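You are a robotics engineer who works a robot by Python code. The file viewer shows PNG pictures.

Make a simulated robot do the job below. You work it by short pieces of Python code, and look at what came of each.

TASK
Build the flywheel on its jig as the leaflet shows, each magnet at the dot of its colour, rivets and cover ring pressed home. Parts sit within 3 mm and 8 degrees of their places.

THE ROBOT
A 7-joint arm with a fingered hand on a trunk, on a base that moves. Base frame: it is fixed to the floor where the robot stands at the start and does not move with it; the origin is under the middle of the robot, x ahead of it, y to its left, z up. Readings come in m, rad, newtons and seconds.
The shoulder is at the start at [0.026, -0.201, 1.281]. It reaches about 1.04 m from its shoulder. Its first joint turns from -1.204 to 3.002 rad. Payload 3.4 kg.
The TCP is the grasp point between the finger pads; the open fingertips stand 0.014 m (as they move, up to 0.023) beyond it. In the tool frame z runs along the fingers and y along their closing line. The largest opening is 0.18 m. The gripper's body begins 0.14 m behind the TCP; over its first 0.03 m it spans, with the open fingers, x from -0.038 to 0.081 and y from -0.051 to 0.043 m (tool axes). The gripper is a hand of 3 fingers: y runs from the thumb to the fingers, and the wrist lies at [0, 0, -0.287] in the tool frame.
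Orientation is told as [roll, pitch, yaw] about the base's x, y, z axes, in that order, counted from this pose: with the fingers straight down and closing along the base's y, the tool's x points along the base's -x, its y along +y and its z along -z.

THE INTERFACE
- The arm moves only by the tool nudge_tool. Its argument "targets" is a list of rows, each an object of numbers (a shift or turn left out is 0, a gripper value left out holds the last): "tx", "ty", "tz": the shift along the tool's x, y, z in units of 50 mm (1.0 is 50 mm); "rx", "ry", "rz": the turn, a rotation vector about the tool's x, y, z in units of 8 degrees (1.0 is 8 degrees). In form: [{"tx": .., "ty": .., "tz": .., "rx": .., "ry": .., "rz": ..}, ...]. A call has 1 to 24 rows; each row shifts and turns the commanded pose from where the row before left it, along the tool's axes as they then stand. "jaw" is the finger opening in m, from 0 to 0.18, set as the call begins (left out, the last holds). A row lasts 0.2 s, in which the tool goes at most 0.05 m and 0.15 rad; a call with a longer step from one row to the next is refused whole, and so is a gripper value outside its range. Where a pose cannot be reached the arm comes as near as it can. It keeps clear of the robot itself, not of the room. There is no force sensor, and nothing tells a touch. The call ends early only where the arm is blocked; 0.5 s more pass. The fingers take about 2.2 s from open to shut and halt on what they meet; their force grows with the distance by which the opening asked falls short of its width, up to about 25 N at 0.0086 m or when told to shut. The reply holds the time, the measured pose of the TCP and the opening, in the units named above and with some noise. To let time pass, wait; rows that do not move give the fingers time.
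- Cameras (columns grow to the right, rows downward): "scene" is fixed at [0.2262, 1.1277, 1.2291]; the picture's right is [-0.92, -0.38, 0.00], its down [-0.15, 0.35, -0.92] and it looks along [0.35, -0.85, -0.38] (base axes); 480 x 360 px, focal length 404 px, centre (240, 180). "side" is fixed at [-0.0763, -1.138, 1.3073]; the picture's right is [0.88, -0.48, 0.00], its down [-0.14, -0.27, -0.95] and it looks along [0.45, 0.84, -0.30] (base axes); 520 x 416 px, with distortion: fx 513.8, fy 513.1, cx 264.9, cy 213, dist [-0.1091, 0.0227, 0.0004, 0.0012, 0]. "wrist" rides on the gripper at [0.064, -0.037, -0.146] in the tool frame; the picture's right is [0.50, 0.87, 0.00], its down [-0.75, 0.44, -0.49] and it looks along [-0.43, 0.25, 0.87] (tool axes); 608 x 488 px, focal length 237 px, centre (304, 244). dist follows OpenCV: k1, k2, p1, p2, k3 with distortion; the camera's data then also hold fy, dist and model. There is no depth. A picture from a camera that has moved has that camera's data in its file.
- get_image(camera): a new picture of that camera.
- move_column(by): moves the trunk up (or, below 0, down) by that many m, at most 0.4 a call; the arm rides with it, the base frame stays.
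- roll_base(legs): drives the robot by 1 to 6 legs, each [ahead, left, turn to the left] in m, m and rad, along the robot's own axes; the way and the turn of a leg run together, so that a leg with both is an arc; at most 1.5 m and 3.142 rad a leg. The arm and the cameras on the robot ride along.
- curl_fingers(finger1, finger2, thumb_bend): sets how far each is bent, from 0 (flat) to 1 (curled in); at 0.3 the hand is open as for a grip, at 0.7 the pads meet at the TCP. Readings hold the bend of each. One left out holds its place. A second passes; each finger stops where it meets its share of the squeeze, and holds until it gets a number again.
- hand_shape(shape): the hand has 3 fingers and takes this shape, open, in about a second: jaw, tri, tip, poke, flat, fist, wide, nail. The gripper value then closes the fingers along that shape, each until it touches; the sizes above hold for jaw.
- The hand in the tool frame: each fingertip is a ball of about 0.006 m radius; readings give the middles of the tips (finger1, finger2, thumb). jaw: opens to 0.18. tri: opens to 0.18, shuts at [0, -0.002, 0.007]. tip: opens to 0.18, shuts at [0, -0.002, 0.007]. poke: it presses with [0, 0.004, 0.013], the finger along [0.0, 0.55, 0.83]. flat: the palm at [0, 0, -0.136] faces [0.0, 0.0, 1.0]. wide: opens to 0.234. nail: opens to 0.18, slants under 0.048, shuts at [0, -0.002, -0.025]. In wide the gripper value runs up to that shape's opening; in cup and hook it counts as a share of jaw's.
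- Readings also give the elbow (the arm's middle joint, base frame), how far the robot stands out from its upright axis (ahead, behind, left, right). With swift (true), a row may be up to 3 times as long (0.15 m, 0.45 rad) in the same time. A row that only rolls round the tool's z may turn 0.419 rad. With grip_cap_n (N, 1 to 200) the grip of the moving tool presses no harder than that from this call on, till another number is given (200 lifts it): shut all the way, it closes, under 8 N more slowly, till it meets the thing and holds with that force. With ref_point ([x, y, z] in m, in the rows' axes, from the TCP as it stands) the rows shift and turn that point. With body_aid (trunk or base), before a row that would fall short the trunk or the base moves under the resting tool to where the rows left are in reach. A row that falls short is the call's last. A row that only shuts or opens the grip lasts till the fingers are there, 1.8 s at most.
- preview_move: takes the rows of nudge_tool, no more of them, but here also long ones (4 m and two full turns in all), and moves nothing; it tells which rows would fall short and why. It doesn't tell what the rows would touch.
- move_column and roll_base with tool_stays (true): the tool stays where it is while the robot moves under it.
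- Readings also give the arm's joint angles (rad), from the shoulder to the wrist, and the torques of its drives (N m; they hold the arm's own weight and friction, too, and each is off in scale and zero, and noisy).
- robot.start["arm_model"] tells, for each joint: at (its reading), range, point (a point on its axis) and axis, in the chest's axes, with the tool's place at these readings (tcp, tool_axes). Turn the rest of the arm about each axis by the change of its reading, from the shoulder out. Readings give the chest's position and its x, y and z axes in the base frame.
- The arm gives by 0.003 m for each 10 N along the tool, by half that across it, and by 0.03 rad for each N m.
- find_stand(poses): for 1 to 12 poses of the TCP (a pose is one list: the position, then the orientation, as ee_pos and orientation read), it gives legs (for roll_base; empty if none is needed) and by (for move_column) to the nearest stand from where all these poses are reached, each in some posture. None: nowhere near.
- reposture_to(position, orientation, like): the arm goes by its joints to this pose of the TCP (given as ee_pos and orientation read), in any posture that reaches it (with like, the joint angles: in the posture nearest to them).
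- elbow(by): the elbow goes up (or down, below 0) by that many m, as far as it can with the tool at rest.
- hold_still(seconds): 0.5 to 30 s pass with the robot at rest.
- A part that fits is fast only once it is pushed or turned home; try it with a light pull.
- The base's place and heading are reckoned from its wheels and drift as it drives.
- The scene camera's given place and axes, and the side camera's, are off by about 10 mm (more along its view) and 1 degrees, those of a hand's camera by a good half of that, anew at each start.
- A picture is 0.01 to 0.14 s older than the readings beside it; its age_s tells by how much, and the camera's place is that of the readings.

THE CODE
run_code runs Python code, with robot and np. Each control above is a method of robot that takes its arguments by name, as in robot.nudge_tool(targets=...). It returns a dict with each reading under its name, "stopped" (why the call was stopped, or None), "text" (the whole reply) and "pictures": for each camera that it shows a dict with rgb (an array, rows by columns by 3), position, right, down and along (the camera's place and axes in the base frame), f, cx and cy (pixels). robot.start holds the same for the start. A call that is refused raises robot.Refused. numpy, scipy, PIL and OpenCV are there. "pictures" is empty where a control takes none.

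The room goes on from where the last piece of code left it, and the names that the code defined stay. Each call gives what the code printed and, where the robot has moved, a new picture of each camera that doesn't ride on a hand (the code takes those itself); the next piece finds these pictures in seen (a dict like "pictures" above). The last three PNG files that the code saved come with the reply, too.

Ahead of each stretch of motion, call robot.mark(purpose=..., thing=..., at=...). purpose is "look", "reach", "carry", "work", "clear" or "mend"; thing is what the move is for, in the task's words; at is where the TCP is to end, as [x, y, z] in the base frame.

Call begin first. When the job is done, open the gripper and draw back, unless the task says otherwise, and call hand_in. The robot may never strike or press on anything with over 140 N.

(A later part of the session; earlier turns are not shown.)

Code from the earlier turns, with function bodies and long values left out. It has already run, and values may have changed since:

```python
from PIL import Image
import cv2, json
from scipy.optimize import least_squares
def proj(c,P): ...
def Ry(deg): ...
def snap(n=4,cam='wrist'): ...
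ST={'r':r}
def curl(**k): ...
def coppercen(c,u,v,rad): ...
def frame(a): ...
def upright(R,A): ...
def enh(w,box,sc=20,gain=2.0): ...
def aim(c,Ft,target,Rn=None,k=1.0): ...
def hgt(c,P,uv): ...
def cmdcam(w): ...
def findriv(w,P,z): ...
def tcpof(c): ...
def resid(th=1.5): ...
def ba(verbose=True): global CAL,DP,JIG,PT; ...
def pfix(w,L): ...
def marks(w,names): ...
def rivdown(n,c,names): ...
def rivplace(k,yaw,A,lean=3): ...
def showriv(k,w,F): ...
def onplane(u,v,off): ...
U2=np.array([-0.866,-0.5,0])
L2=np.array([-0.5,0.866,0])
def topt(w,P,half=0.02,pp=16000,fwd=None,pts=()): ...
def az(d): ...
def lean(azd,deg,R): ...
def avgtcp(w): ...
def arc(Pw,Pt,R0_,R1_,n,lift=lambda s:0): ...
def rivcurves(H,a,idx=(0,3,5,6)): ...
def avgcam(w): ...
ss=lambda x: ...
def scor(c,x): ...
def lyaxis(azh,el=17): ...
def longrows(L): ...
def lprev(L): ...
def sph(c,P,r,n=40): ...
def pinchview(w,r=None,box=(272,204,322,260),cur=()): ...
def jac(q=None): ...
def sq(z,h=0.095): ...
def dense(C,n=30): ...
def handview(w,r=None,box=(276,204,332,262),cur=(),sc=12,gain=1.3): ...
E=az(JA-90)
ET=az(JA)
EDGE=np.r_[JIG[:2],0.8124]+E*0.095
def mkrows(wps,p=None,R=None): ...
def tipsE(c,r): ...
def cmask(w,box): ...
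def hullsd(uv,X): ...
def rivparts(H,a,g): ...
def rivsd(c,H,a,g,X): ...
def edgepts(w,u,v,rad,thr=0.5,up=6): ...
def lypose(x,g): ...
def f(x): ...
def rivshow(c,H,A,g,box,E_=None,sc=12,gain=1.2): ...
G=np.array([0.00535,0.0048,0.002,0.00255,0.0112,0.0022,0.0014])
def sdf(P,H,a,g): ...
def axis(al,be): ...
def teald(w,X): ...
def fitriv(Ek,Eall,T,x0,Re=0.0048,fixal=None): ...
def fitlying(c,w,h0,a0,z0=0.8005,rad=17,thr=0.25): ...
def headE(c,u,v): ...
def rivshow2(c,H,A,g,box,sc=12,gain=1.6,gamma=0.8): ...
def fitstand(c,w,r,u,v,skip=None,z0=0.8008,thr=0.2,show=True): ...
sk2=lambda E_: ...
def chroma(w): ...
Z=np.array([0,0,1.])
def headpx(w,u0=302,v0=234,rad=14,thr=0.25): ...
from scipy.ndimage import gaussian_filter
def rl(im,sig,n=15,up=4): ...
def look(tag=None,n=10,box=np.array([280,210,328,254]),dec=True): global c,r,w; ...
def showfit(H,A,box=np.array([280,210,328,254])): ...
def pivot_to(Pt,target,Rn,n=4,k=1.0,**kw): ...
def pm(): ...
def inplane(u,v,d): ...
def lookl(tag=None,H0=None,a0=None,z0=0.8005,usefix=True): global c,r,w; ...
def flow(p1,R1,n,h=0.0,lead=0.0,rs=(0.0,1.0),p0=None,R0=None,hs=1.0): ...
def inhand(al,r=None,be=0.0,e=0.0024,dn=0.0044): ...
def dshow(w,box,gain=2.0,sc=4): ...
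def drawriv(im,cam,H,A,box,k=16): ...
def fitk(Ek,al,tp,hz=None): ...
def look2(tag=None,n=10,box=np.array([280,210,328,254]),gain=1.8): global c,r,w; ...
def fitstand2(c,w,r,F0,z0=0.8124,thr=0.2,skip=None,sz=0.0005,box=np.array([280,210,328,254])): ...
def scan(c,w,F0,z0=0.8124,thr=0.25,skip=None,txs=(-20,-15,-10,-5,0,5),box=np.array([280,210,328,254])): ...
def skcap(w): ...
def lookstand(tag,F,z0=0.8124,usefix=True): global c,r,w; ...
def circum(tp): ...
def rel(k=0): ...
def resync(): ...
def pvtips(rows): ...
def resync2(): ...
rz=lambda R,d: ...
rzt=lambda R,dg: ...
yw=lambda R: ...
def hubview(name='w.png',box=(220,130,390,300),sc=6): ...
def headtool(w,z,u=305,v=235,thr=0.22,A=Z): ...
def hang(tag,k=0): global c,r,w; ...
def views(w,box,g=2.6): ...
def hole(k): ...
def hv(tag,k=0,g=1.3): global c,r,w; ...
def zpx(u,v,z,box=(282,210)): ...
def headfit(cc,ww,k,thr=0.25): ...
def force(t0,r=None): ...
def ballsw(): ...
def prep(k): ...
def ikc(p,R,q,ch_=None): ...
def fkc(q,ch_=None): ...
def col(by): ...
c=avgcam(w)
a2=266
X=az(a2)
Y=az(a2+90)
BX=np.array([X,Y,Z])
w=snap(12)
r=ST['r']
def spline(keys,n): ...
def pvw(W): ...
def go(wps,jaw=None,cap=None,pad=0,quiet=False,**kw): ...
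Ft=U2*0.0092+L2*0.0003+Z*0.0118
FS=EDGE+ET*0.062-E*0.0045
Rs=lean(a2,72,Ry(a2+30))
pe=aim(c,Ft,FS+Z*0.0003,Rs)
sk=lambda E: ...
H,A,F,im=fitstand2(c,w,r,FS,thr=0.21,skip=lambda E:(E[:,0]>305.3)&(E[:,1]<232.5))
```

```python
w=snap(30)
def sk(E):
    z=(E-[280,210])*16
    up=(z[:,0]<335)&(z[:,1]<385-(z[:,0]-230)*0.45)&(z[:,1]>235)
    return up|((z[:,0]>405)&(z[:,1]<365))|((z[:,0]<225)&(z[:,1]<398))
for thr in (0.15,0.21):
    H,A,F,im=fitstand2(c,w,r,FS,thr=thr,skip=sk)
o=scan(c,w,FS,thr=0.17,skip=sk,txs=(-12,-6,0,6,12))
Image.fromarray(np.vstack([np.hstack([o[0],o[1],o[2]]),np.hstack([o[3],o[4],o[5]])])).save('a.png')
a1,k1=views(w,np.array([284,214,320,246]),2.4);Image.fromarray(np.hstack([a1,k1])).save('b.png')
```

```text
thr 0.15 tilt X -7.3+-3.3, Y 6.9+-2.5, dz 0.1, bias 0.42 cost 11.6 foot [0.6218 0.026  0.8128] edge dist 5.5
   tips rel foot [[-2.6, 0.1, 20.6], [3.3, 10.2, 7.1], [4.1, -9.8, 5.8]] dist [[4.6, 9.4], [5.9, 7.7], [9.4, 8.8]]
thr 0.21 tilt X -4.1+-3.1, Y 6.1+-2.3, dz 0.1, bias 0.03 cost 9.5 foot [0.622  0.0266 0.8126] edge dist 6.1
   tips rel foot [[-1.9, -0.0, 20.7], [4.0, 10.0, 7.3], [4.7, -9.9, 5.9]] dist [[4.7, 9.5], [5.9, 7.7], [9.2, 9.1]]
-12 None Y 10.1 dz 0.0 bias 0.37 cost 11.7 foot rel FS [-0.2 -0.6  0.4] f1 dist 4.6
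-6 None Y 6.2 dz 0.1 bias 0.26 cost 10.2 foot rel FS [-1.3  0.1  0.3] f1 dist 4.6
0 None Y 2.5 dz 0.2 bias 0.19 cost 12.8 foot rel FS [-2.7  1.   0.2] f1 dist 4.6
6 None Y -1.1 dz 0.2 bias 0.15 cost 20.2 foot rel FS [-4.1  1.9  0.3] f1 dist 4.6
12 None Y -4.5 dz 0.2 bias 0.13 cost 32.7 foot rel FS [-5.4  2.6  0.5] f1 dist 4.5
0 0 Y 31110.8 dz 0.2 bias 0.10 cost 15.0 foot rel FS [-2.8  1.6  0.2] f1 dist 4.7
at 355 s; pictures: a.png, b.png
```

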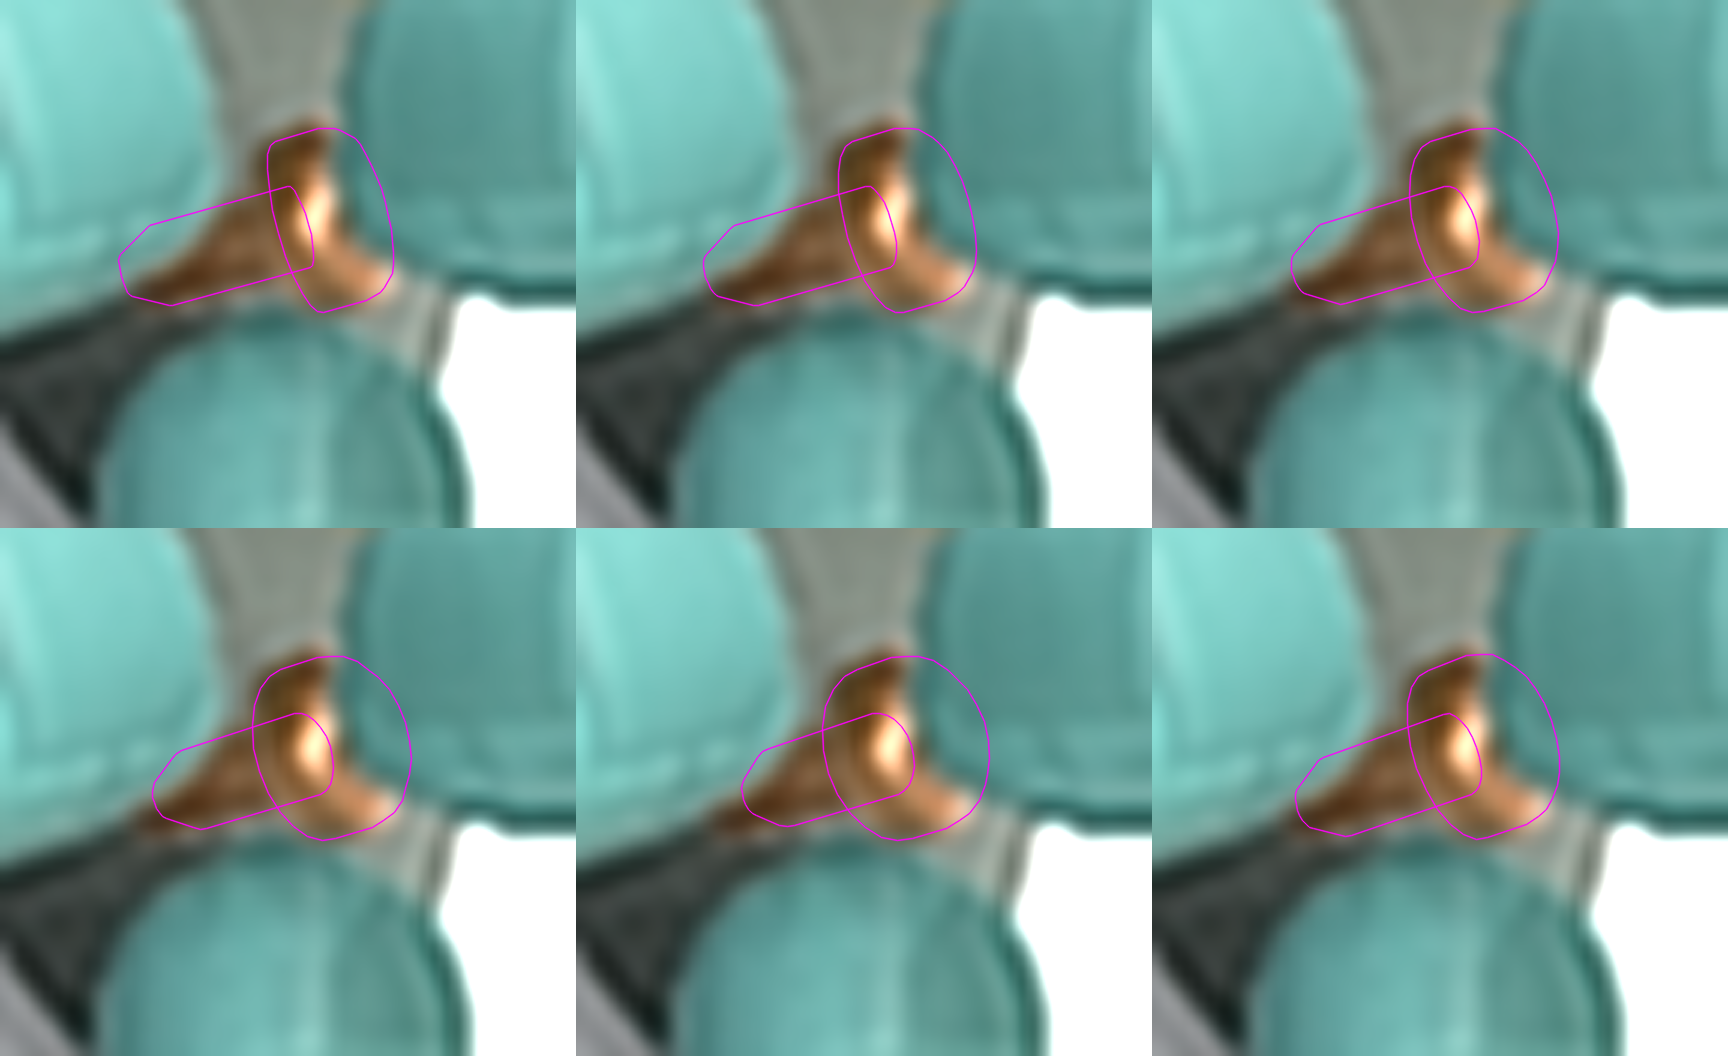

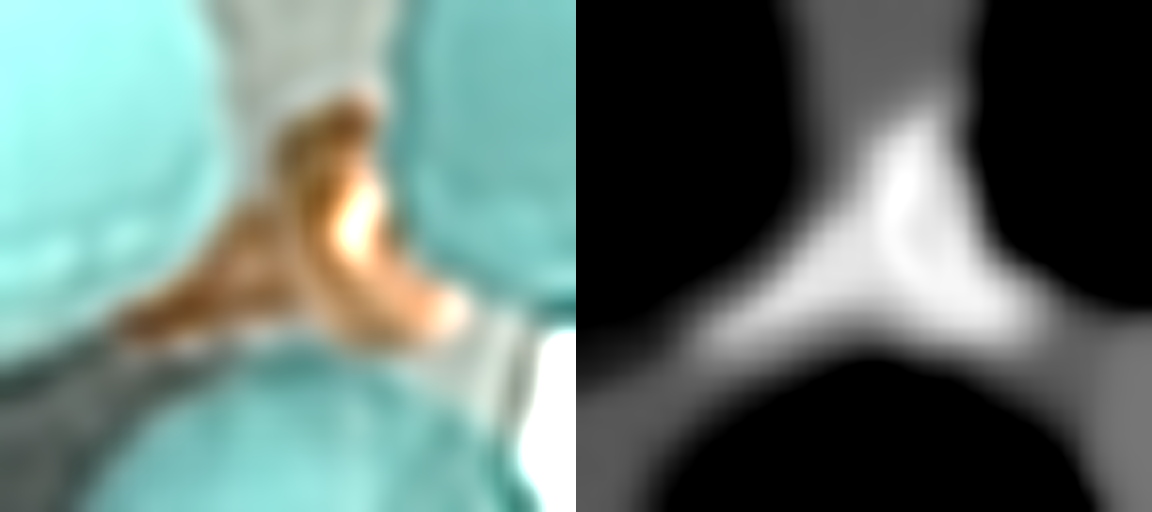

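```python
robot.mark(purpose='work',thing='rivet',at=(ST['p']+X*0.0016-Y*0.0017).tolist())
go([(ST['p']+X*0.0016-Y*0.0017,None,0.0007)])
look2(141,n=24)
def skteal(w):
    """drop edge points that border on a fingertip"""
    im=gaussian_filter(w['rgb'],(0.5,0.5,0))
    def f(E):
        n=len(E);T=np.roll(E,-2,0)-np.roll(E,2,0);N=np.c_[-T[:,1],T[:,0]];N/=np.linalg.norm(N,axis=1)[:,None]+1e-9
        if np.sum(N*(E-E.mean(0)))<0:N=-N
        Q=E+N*1.7;p=im[Q[:,1].astype(int),Q[:,0].astype(int)];return (p[:,1]-p[:,0])>0.14*p[:,1]
    return f
for thr in (0.16,0.22): H,A,F,im=fitstand2(c,w,r,FS,thr=thr,skip=skteal(w))
Image.fromarray(im).save('a.png')
```

```text
t 356.1 pos [0.6205 0.0152 0.8255] err mm [1.8 1.2 0.2] rot err deg [ 0.37 -0.29 -0.27] w 0.0037 q [ 0.85  1.58 -2.42  1.45  0.74  1.36  1.11] stopped None
tcp [0.6204 0.0173 0.8258] meas [0.6205, 0.0152, 0.8255] tips rel FS [[-2.7, -1.0, 20.8], [4.2, 9.8, 6.8], [4.0, -10.8, 6.1]] foot [-0.7 -0.5  1. ] tq [-1.71, 14.47, -0.05, -0.25, -0.22, -0.36, -0.08] [[0.009, 0.005, 0.0077], [-0.0098, 0.0065, 0.0054], [0.0, -0.0116, 0.0058]]
thr 0.16 tilt X -6.3+-3.2, Y 6.3+-2.2, dz 0.1, bias 0.70 cost 4.2 foot [0.6211 0.0255 0.8127] edge dist 5.1
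   tips rel foot [[-2.2, -0.3, 20.6], [4.7, 10.5, 6.5], [4.5, -10.1, 5.8]] dist [[4.5, 9.3], [7.1, 8.6], [9.6, 9.2]]
thr 0.22 tilt X -4.0+-3.3, Y 5.8+-2.3, dz 0.0, bias 0.24 cost 4.1 foot [0.6211 0.0258 0.8126] edge dist 5.3
   tips rel foot [[-1.9, -0.3, 20.7], [5.0, 10.4, 6.6], [4.8, -10.2, 5.9]] dist [[4.6, 9.4], [7.0, 8.6], [9.3, 9.3]]
at 356 s; pictures: scene, side, a.png
```

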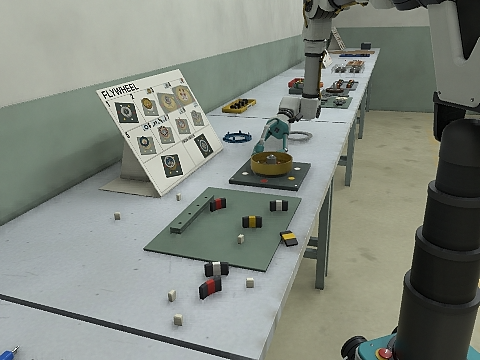

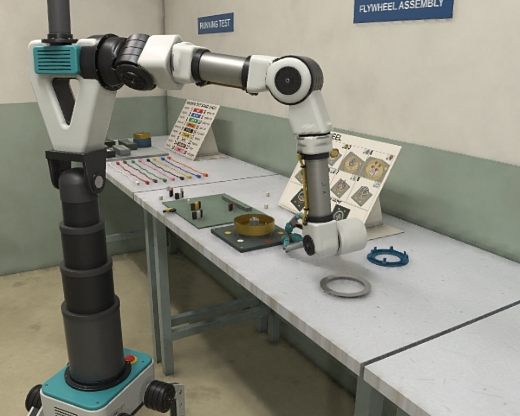

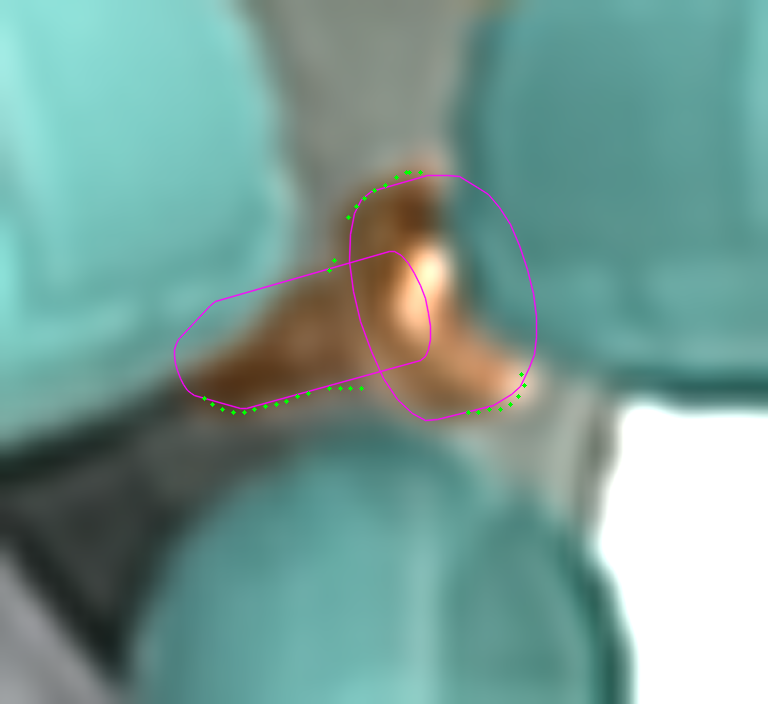

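```python
go([(ST['p']+X*0.0011-Y*0.0014,None,0.0007)])
look2(142,n=24)
for thr in (0.16,0.22): H,A,F,im=fitstand2(c,w,r,FS,thr=thr,skip=skteal(w))
Image.fromarray(im).save('a.png')
```

```text
t 357.3 pos [0.6179 0.0134 0.8243] err mm [ 0.7  0.4 -1. ] rot err deg [ 0.24 -0.14 -0.1 ] w 0.0033 q [ 0.84  1.58 -2.43  1.45  0.74  1.37  1.11] stopped None
tcp [0.6182 0.0144 0.8254] meas [0.6179, 0.0134, 0.8243] tips rel FS [[0.3, -2.9, 20.5], [6.8, 5.6, 5.1], [7.0, -12.8, 5.7]] foot [ 2.3 -2.4  0.7] tq [-0.94, 14.42, 0.77, -0.19, -0.04, -0.1, -0.06] [[0.009, 0.005, 0.0077], [-0.0097, 0.004, 0.0062], [0.0, -0.0116, 0.0058]]
thr 0.16 tilt X 7.5+-6.3, Y -1.9+-7.9, dz 0.0, bias 0.72 cost 3.2 foot [0.6218 0.027  0.8126] edge dist 6.5
   tips rel foot [[2.3, -2.8, 20.3], [8.8, 5.7, 4.8], [9.0, -12.7, 5.5]] dist [[4.5, 9.3], [7.2, 7.5], [10.5, 12.4]]
thr 0.22 tilt X 4.2+-3.5, Y -13.9+-0.9, dz 0.0, bias 0.44 cost 3.6 foot [0.6247 0.0265 0.8128] edge dist 5.9
   tips rel foot [[2.0, -5.7, 20.1], [8.5, 2.8, 4.7], [8.7, -15.6, 5.3]] dist [[5.0, 9.8], [7.7, 6.5], [10.8, 13.4]]
at 357 s; pictures: scene, side, a.png
```

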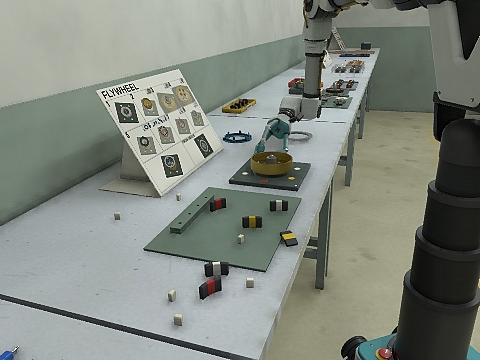

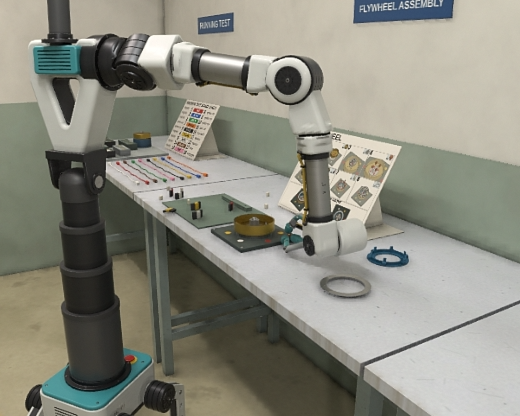

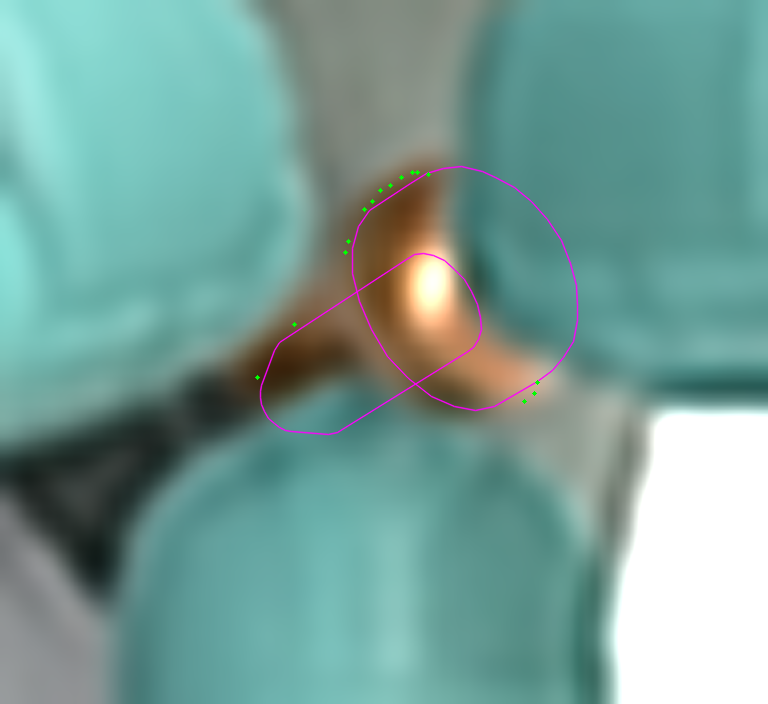

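```python
import inspect
look2('143')
print(ST['p'],X,Y,FS)
```

```text
tcp [0.6182 0.0144 0.8254] meas [0.6179, 0.0134, 0.8243] tips rel FS [[0.3, -2.9, 20.5], [6.8, 5.6, 5.0], [7.0, -12.8, 5.7]] foot [ 2.3 -2.4  0.7] tq [-0.94, 14.42, 0.77, -0.19, -0.04, -0.1, -0.06] [[0.009, 0.005, 0.0077], [-0.0097, 0.004, 0.0062], [0.0, -0.0116, 0.0058]]
[0.6172 0.013  0.8253] [-0.0698 -0.9976  0.    ] [ 0.9976 -0.0698  0.    ] [0.6217 0.025  0.8124]
at 357 s; pictures: a.png
```

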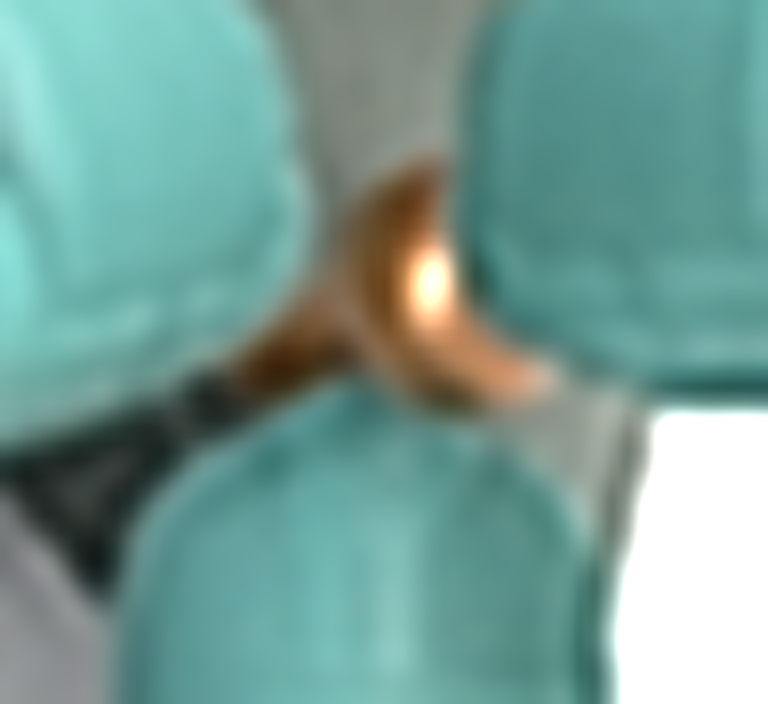

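```python
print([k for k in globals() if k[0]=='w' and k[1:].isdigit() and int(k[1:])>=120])
ims=[]
for t in ['140','141','142','143']:
    if 'w'+t in globals():
        ww,cc,rr=globals()['w'+t],globals()['c'+t],globals()['r'+t]
        print(t,rr['clock'],cc['tcp'],rr['fingertips'])
        try:
            H,A,F,im=fitstand2(cc,ww,rr,FS,thr=0.25,skip=skteal(ww));ims.append(im)
        except Exception as e: print(e)
Image.fromarray(np.vstack([np.hstack(ims[:2]),np.hstack(ims[2:4])])).save('a.png')
```

```text
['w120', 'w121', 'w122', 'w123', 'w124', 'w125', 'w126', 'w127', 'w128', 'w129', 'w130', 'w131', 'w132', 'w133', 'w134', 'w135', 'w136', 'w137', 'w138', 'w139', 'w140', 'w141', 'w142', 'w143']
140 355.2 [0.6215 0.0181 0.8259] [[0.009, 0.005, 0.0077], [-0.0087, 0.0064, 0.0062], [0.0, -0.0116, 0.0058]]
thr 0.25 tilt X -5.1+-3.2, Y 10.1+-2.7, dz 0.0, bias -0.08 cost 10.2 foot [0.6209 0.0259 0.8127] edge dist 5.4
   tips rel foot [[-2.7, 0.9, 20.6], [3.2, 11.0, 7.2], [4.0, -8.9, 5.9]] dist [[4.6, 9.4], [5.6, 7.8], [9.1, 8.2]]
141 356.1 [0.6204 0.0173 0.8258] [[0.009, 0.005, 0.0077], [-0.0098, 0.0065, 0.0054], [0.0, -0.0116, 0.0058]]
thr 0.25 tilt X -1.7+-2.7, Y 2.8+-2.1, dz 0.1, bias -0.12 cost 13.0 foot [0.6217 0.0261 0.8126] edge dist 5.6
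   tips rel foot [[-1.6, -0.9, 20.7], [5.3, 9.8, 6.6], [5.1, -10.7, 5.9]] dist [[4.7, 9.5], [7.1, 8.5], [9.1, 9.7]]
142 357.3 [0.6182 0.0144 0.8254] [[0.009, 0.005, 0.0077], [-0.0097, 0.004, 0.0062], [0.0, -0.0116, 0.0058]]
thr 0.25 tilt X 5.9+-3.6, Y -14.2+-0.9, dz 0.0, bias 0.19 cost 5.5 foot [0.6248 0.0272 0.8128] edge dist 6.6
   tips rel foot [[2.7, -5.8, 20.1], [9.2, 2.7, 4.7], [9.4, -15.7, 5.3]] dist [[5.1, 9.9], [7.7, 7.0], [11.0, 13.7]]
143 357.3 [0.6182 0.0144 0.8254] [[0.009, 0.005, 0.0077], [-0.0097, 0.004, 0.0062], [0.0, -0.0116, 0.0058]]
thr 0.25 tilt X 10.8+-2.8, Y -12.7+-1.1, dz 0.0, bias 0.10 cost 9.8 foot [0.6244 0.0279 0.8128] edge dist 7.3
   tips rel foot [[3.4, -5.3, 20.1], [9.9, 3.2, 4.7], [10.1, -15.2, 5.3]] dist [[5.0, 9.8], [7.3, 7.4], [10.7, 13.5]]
at 357 s; pictures: a.png
```

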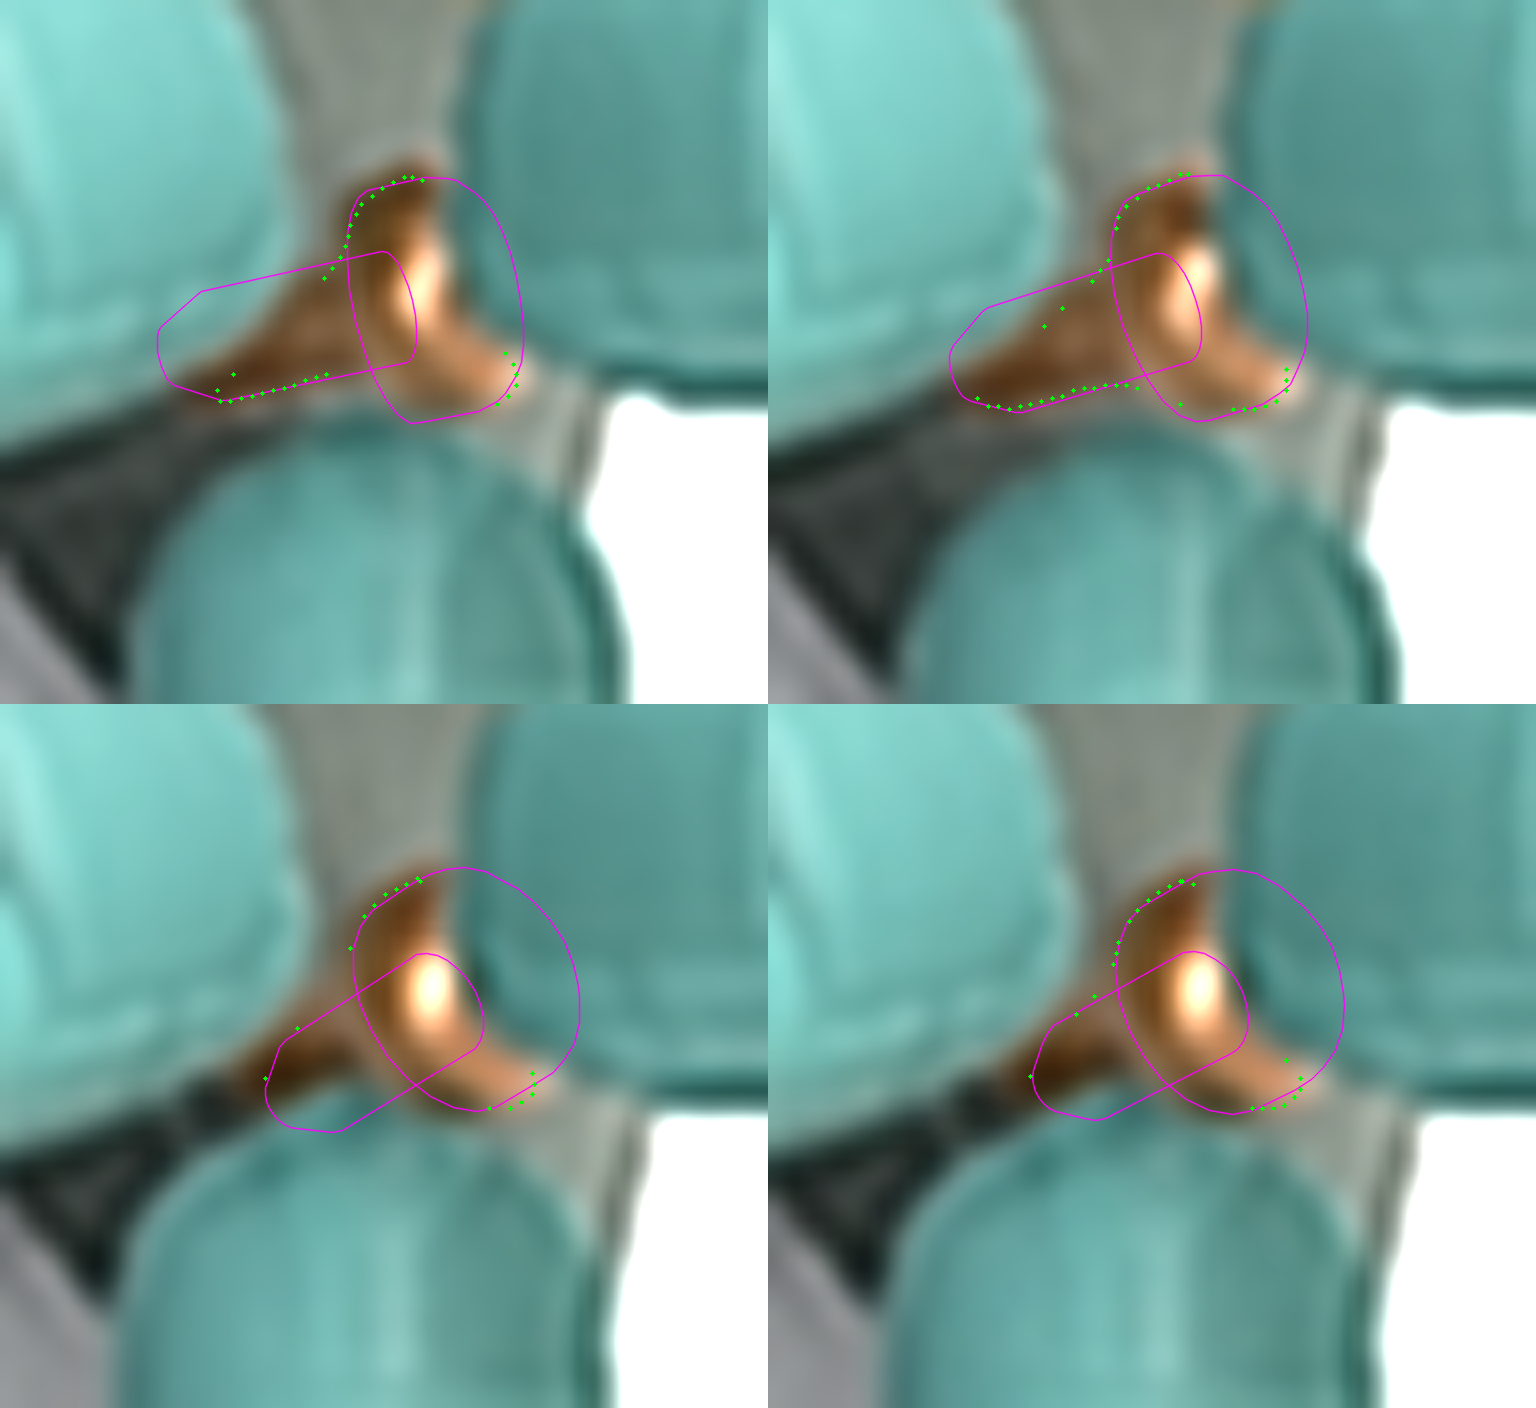

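```python
def fitfix(c,w,r,F0,thr=0.25,box=np.array([280,210,328,254]),sf=0.0004):
    z0=0.8124
    u,v=proj(c,np.array([F0[0],F0[1],z0+0.009]))[0];Ep=edgepts(w,u,v,17,thr=thr);Ep=Ep[~skteal(w)(Ep)]
    def pose(x):
        A=-(np.tan(np.radians(x[2]))*X+np.tan(np.radians(x[3]))*Y+Z);A/=np.linalg.norm(A)
        F=np.array([x[0],x[1],z0+x[4]+G[6]*np.sqrt(1-A[2]**2)]);return F-A*(G[1]/2+G[4]),A,F
    s=least_squares(lambda x:np.r_[(rivsd(c,*pose(x)[:2],G,Ep)-x[5])/0.3*np.sqrt(20/len(Ep)),x[4]/0.0005,x[5]/0.3,(x[:2]-F0[:2])/sf],[F0[0],F0[1],0,0,0,0],x_scale=[0.001,0.001,5,5,0.001,0.3])
    H,A,F=pose(s.x);TT=np.array([c['tcp']+c['Rt']@t for t in np.array(r['fingertips'])])
    print('tilt X %.1f Y %.1f dz %.1f bias %.2f cost %.1f'%(s.x[2],s.x[3],s.x[4]*1000,s.x[5],s.cost),'foot',F,'f1 rel head',((TT[0]-H)@BX.T*1000).round(1))
    im=drawriv(dshow(w,box,1.8),c,H,A,box)
    for q in (Ep-box[:2])*16: cv2.circle(im,(int(q[0]),int(q[1])),2,(0,255,0),-1)
    return im
FA=np.array([0.6214,0.026,0.8124]);ims=[]
for t in ['140','141','142','143']:
    ww,cc,rr=globals()['w'+t],globals()['c'+t],globals()['r'+t]
    for thr in (0.15,0.2,0.25): im=fitfix(cc,ww,rr,FA,thr)
    ims.append(im);print()
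Image.fromarray(np.vstack([np.hstack(ims[:2]),np.hstack(ims[2:4])])).save('a.png')
```

```text
tilt X -9.2 Y 9.7 dz -0.0 bias 0.62 cost 6.7 foot [0.6214 0.0259 0.8127] f1 rel head [-0.6 -1.8  7.4]
tilt X -7.0 Y 9.4 dz 0.0 bias 0.22 cost 6.6 foot [0.6213 0.026  0.8127] f1 rel head [-0.9 -1.6  7.3]
tilt X -3.4 Y 9.0 dz 0.0 bias -0.16 cost 17.1 foot [0.6211 0.0261 0.8126] f1 rel head [-1.7 -1.4  7.3]

tilt X -4.9 Y 5.0 dz -0.0 bias 0.69 cost 7.6 foot [0.6214 0.0259 0.8126] f1 rel head [-0.6 -1.8  7.2]
tilt X -2.4 Y 4.5 dz 0.1 bias 0.36 cost 4.6 foot [0.6213 0.026  0.8126] f1 rel head [-1.1 -1.6  7.1]
tilt X 1.9 Y -0.3 dz 0.5 bias -0.29 cost 23.7 foot [0.6219 0.0258 0.813 ] f1 rel head [-2.3 -1.   6.7]

tilt X 4.3 Y -0.2 dz 0.2 bias 0.75 cost 5.7 foot [0.6213 0.0261 0.8127] f1 rel head [ 0.3 -2.3  6.6]
tilt X 8.3 Y -11.6 dz 1.0 bias 0.17 cost 27.4 foot [0.6229 0.0255 0.8137] f1 rel head [-1.1 -1.4  5.9]
tilt X 13.2 Y -12.8 dz 1.4 bias -0.11 cost 24.2 foot [0.6229 0.0257 0.8142] f1 rel head [-2.  -1.1  5.7]

tilt X 4.5 Y -0.6 dz 0.2 bias 0.71 cost 6.3 foot [0.6213 0.0261 0.8127] f1 rel head [ 0.2 -2.3  6.6]
tilt X 11.5 Y -3.1 dz 0.9 bias 0.31 cost 6.9 foot [0.6213 0.0264 0.8135] f1 rel head [-1.1 -1.6  6. ]
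tilt X 13.5 Y -10.0 dz 1.1 bias -0.27 cost 31.0 foot [0.6223 0.0259 0.8139] f1 rel head [-1.9 -1.1  5.9]
at 357 s; pictures: a.png
```

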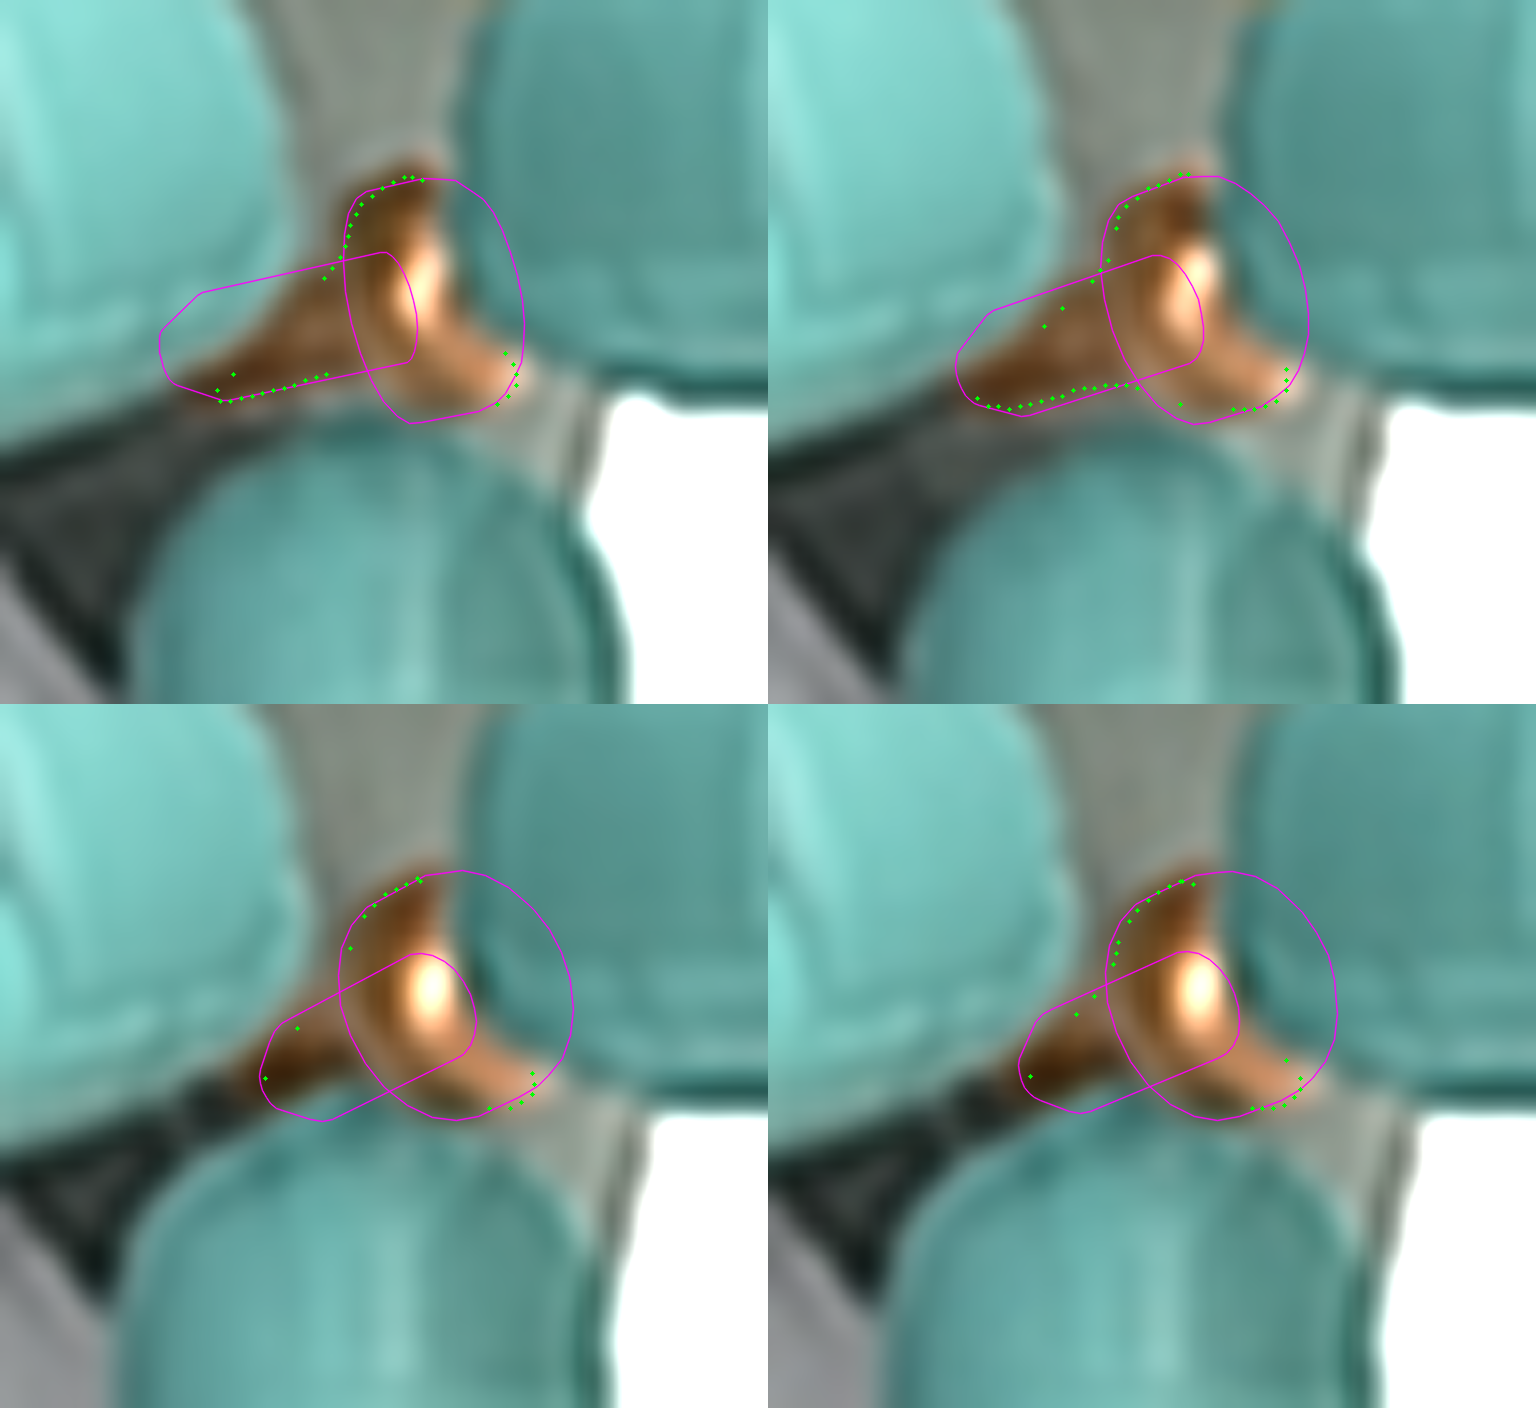

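```python
robot.mark(purpose='work',thing='rivet',at=list(ST['p']-X*0.0011))
go([(ST['p']-X*0.0011,None)])
look2('144')
ims=[]
for thr in (0.12,0.15,0.2): ims.append(fitfix(c,w,r,FA,thr))
Image.fromarray(np.hstack([dshow(w,np.array([280,210,328,254]),1.8),ims[1]])).save('a.png')
```

```text
t 357.8 pos [0.6165 0.014  0.8273] err mm [-0.8 -0.1  2. ] rot err deg [ 0.24 -0.14 -0.21] w 0.0038 q [ 0.84  1.58 -2.42  1.46  0.74  1.36  1.11] stopped None
tcp [0.6175 0.0152 0.826 ] meas [0.6165, 0.014, 0.8273] tips rel FS [[-0.4, -3.7, 21.0], [5.5, 6.2, 5.0], [5.2, -13.6, 5.8]] foot [ 1.6 -3.2  1.2] tq [-0.1, 13.79, 0.91, 0.56, -0.39, -0.11, -0.05] [[0.009, 0.005, 0.0077], [-0.0107, 0.005, 0.007], [0.0, -0.0117, 0.007]]
tilt X 7.1 Y -6.3 dz 0.7 bias 0.81 cost 13.0 foot [0.6216 0.0261 0.8133] f1 rel head [-1.  -1.9  6.7]
tilt X 7.5 Y -6.4 dz 0.7 bias 0.59 cost 10.3 foot [0.6216 0.0261 0.8133] f1 rel head [-1.  -1.9  6.7]
tilt X 8.2 Y -8.0 dz 0.7 bias 0.19 cost 8.9 foot [0.6218 0.026  0.8133] f1 rel head [-1.3 -1.8  6.8]
at 358 s; pictures: scene, side, a.png
```

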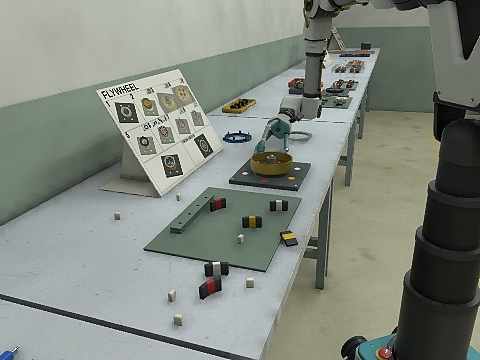

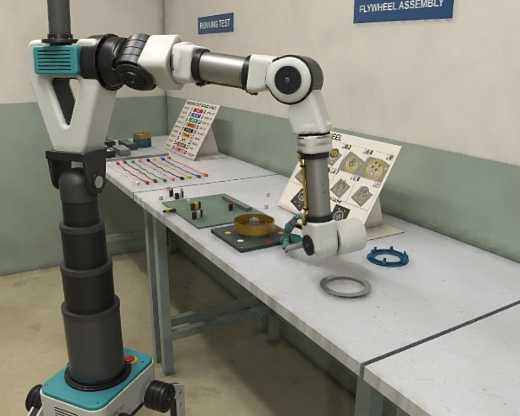

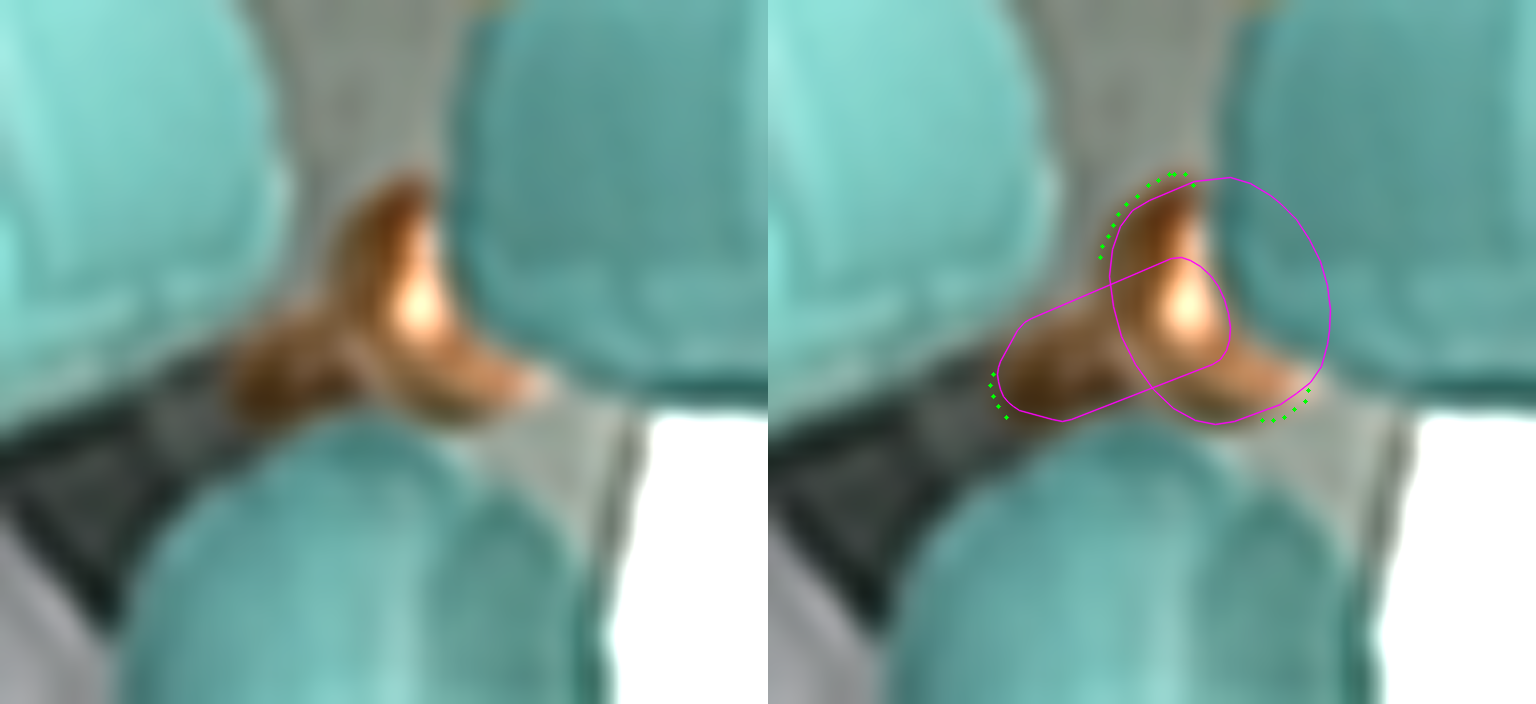

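```python
for t in range(98,122):
    if 'c%d'%t in globals():
        cc=globals()['c%d'%t];rr=globals().get('r%d'%t)
        print(t,rr['clock'] if rr else None,cc['tcp'].round(4),np.round(np.degrees(np.arccos(-cc['Rt'][2,2])),0),rr['fingertips'][0] if rr else None)
ims=[]
for thr in (0.12,0.15,0.2,0.25):
    H,A,F,im=fitstand2(c,w,r,FA,thr=thr,skip=skteal(w));ims.append(im)
Image.fromarray(np.vstack([np.hstack(ims[:2]),np.hstack(ims[2:4])])).save('a.png')
```

```text
98 242.2 [0.6189 0.0175 0.826 ] 75.0 [0.008, 0.0052, 0.0073]
99 243.6 [0.6187 0.0169 0.8263] 75.0 [0.0092, 0.0062, 0.0081]
100 245.2 [0.6186 0.0172 0.8268] 75.0 [0.0077, 0.0038, 0.0067]
101 246.8 [0.6176 0.0145 0.8264] 75.0 [0.0077, 0.0038, 0.0067]
102 247.3 [0.6175 0.0144 0.8265] 75.0 [0.0077, 0.0038, 0.0067]
103 248.1 [0.6172 0.0132 0.8263] 75.0 [0.0077, 0.0038, 0.0067]
104 249.5 [0.6175 0.0131 0.826 ] 75.0 [0.0161, 0.01, 0.0067]
code247:4: RuntimeWarning: invalid value encountered in arccos
  print(t,rr['clock'] if rr else None,cc['tcp'].round(4),np.round(np.degrees(np.arccos(-cc['Rt'][2,2])),0),rr['fingertips'][0] if rr else None)
105 255.4 [0.621  0.022  0.8298] nan [0.0191, 0.0116, 0.0069]
106 256.2 [0.6201 0.022  0.8261] nan [0.0191, 0.0116, 0.0069]
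107 258.0 [0.6201 0.0219 0.8261] nan [0.0047, 0.003, 0.0072]
108 260.6 [0.6209 0.0268 0.8308] nan [0.0089, 0.0045, 0.0071]
109 267.9 [0.5892 0.0911 0.8855] nan [0.0088, 0.0056, 0.0078]
110 281.9 [0.5718 0.1317 0.8723] nan [0.0088, 0.0056, 0.0078]
111 283.7 [0.5728 0.1313 0.8484] nan [0.0088, 0.0056, 0.0078]
112 284.6 [0.5726 0.1313 0.8483] nan [0.0095, 0.0053, 0.007]
113 285.7 [0.5726 0.1312 0.8484] nan [0.0095, 0.0053, 0.007]
114 287.1 [0.5728 0.1314 0.8483] nan [0.0082, 0.0048, 0.008]
115 289.1 [0.5726 0.132  0.8478] nan [0.0071, 0.0038, 0.0082]
116 290.2 [0.5738 0.1297 0.8464] nan [0.0071, 0.0038, 0.0082]
117 291.3 [0.5737 0.1297 0.8463] nan [0.0086, 0.0048, 0.0065]
118 292.2 [0.5738 0.1297 0.8464] nan [0.0086, 0.0048, 0.0065]
119 293.9 [0.5739 0.1301 0.8453] nan [0.0086, 0.0048, 0.0065]
120 295.0 [0.5721 0.1296 0.8451] nan [0.0086, 0.0048, 0.0065]
121 295.9 [0.5721 0.1297 0.8451] nan [0.0078, 0.0036, 0.007]
thr 0.12 tilt X 6.6+-2.2, Y -6.8+-2.1, dz 0.0, bias 0.97 cost 6.5 foot [0.6224 0.0272 0.8127] edge dist 6.7
   tips rel foot [[1.8, -4.1, 20.8], [7.7, 5.7, 4.7], [7.4, -14.1, 5.6]] dist [[5.2, 10.0], [7.6, 7.0], [10.0, 12.3]]
thr 0.15 tilt X 6.4+-1.8, Y -7.2+-1.5, dz 0.0, bias 0.75 cost 5.4 foot [0.6225 0.0272 0.8127] edge dist 6.6
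   tips rel foot [[1.8, -4.3, 20.7], [7.7, 5.6, 4.7], [7.4, -14.2, 5.6]] dist [[5.2, 10.0], [7.6, 6.9], [10.0, 12.4]]
thr 0.2 tilt X 7.2+-1.9, Y -8.8+-1.2, dz 0.0, bias 0.32 cost 5.4 foot [0.6227 0.027  0.8127] edge dist 6.4
   tips rel foot [[1.6, -4.5, 20.7], [7.5, 5.4, 4.7], [7.2, -14.4, 5.5]] dist [[5.2, 10.0], [7.6, 6.7], [9.8, 12.2]]
thr 0.25 tilt X 7.1+-1.8, Y -9.4+-1.0, dz 0.0, bias -0.05 cost 6.8 foot [0.6227 0.0269 0.8127] edge dist 6.4
   tips rel foot [[1.6, -4.5, 20.7], [7.5, 5.4, 4.7], [7.2, -14.5, 5.6]] dist [[5.2, 10.0], [7.6, 6.7], [9.7, 12.2]]
at 358 s; pictures: a.png
```

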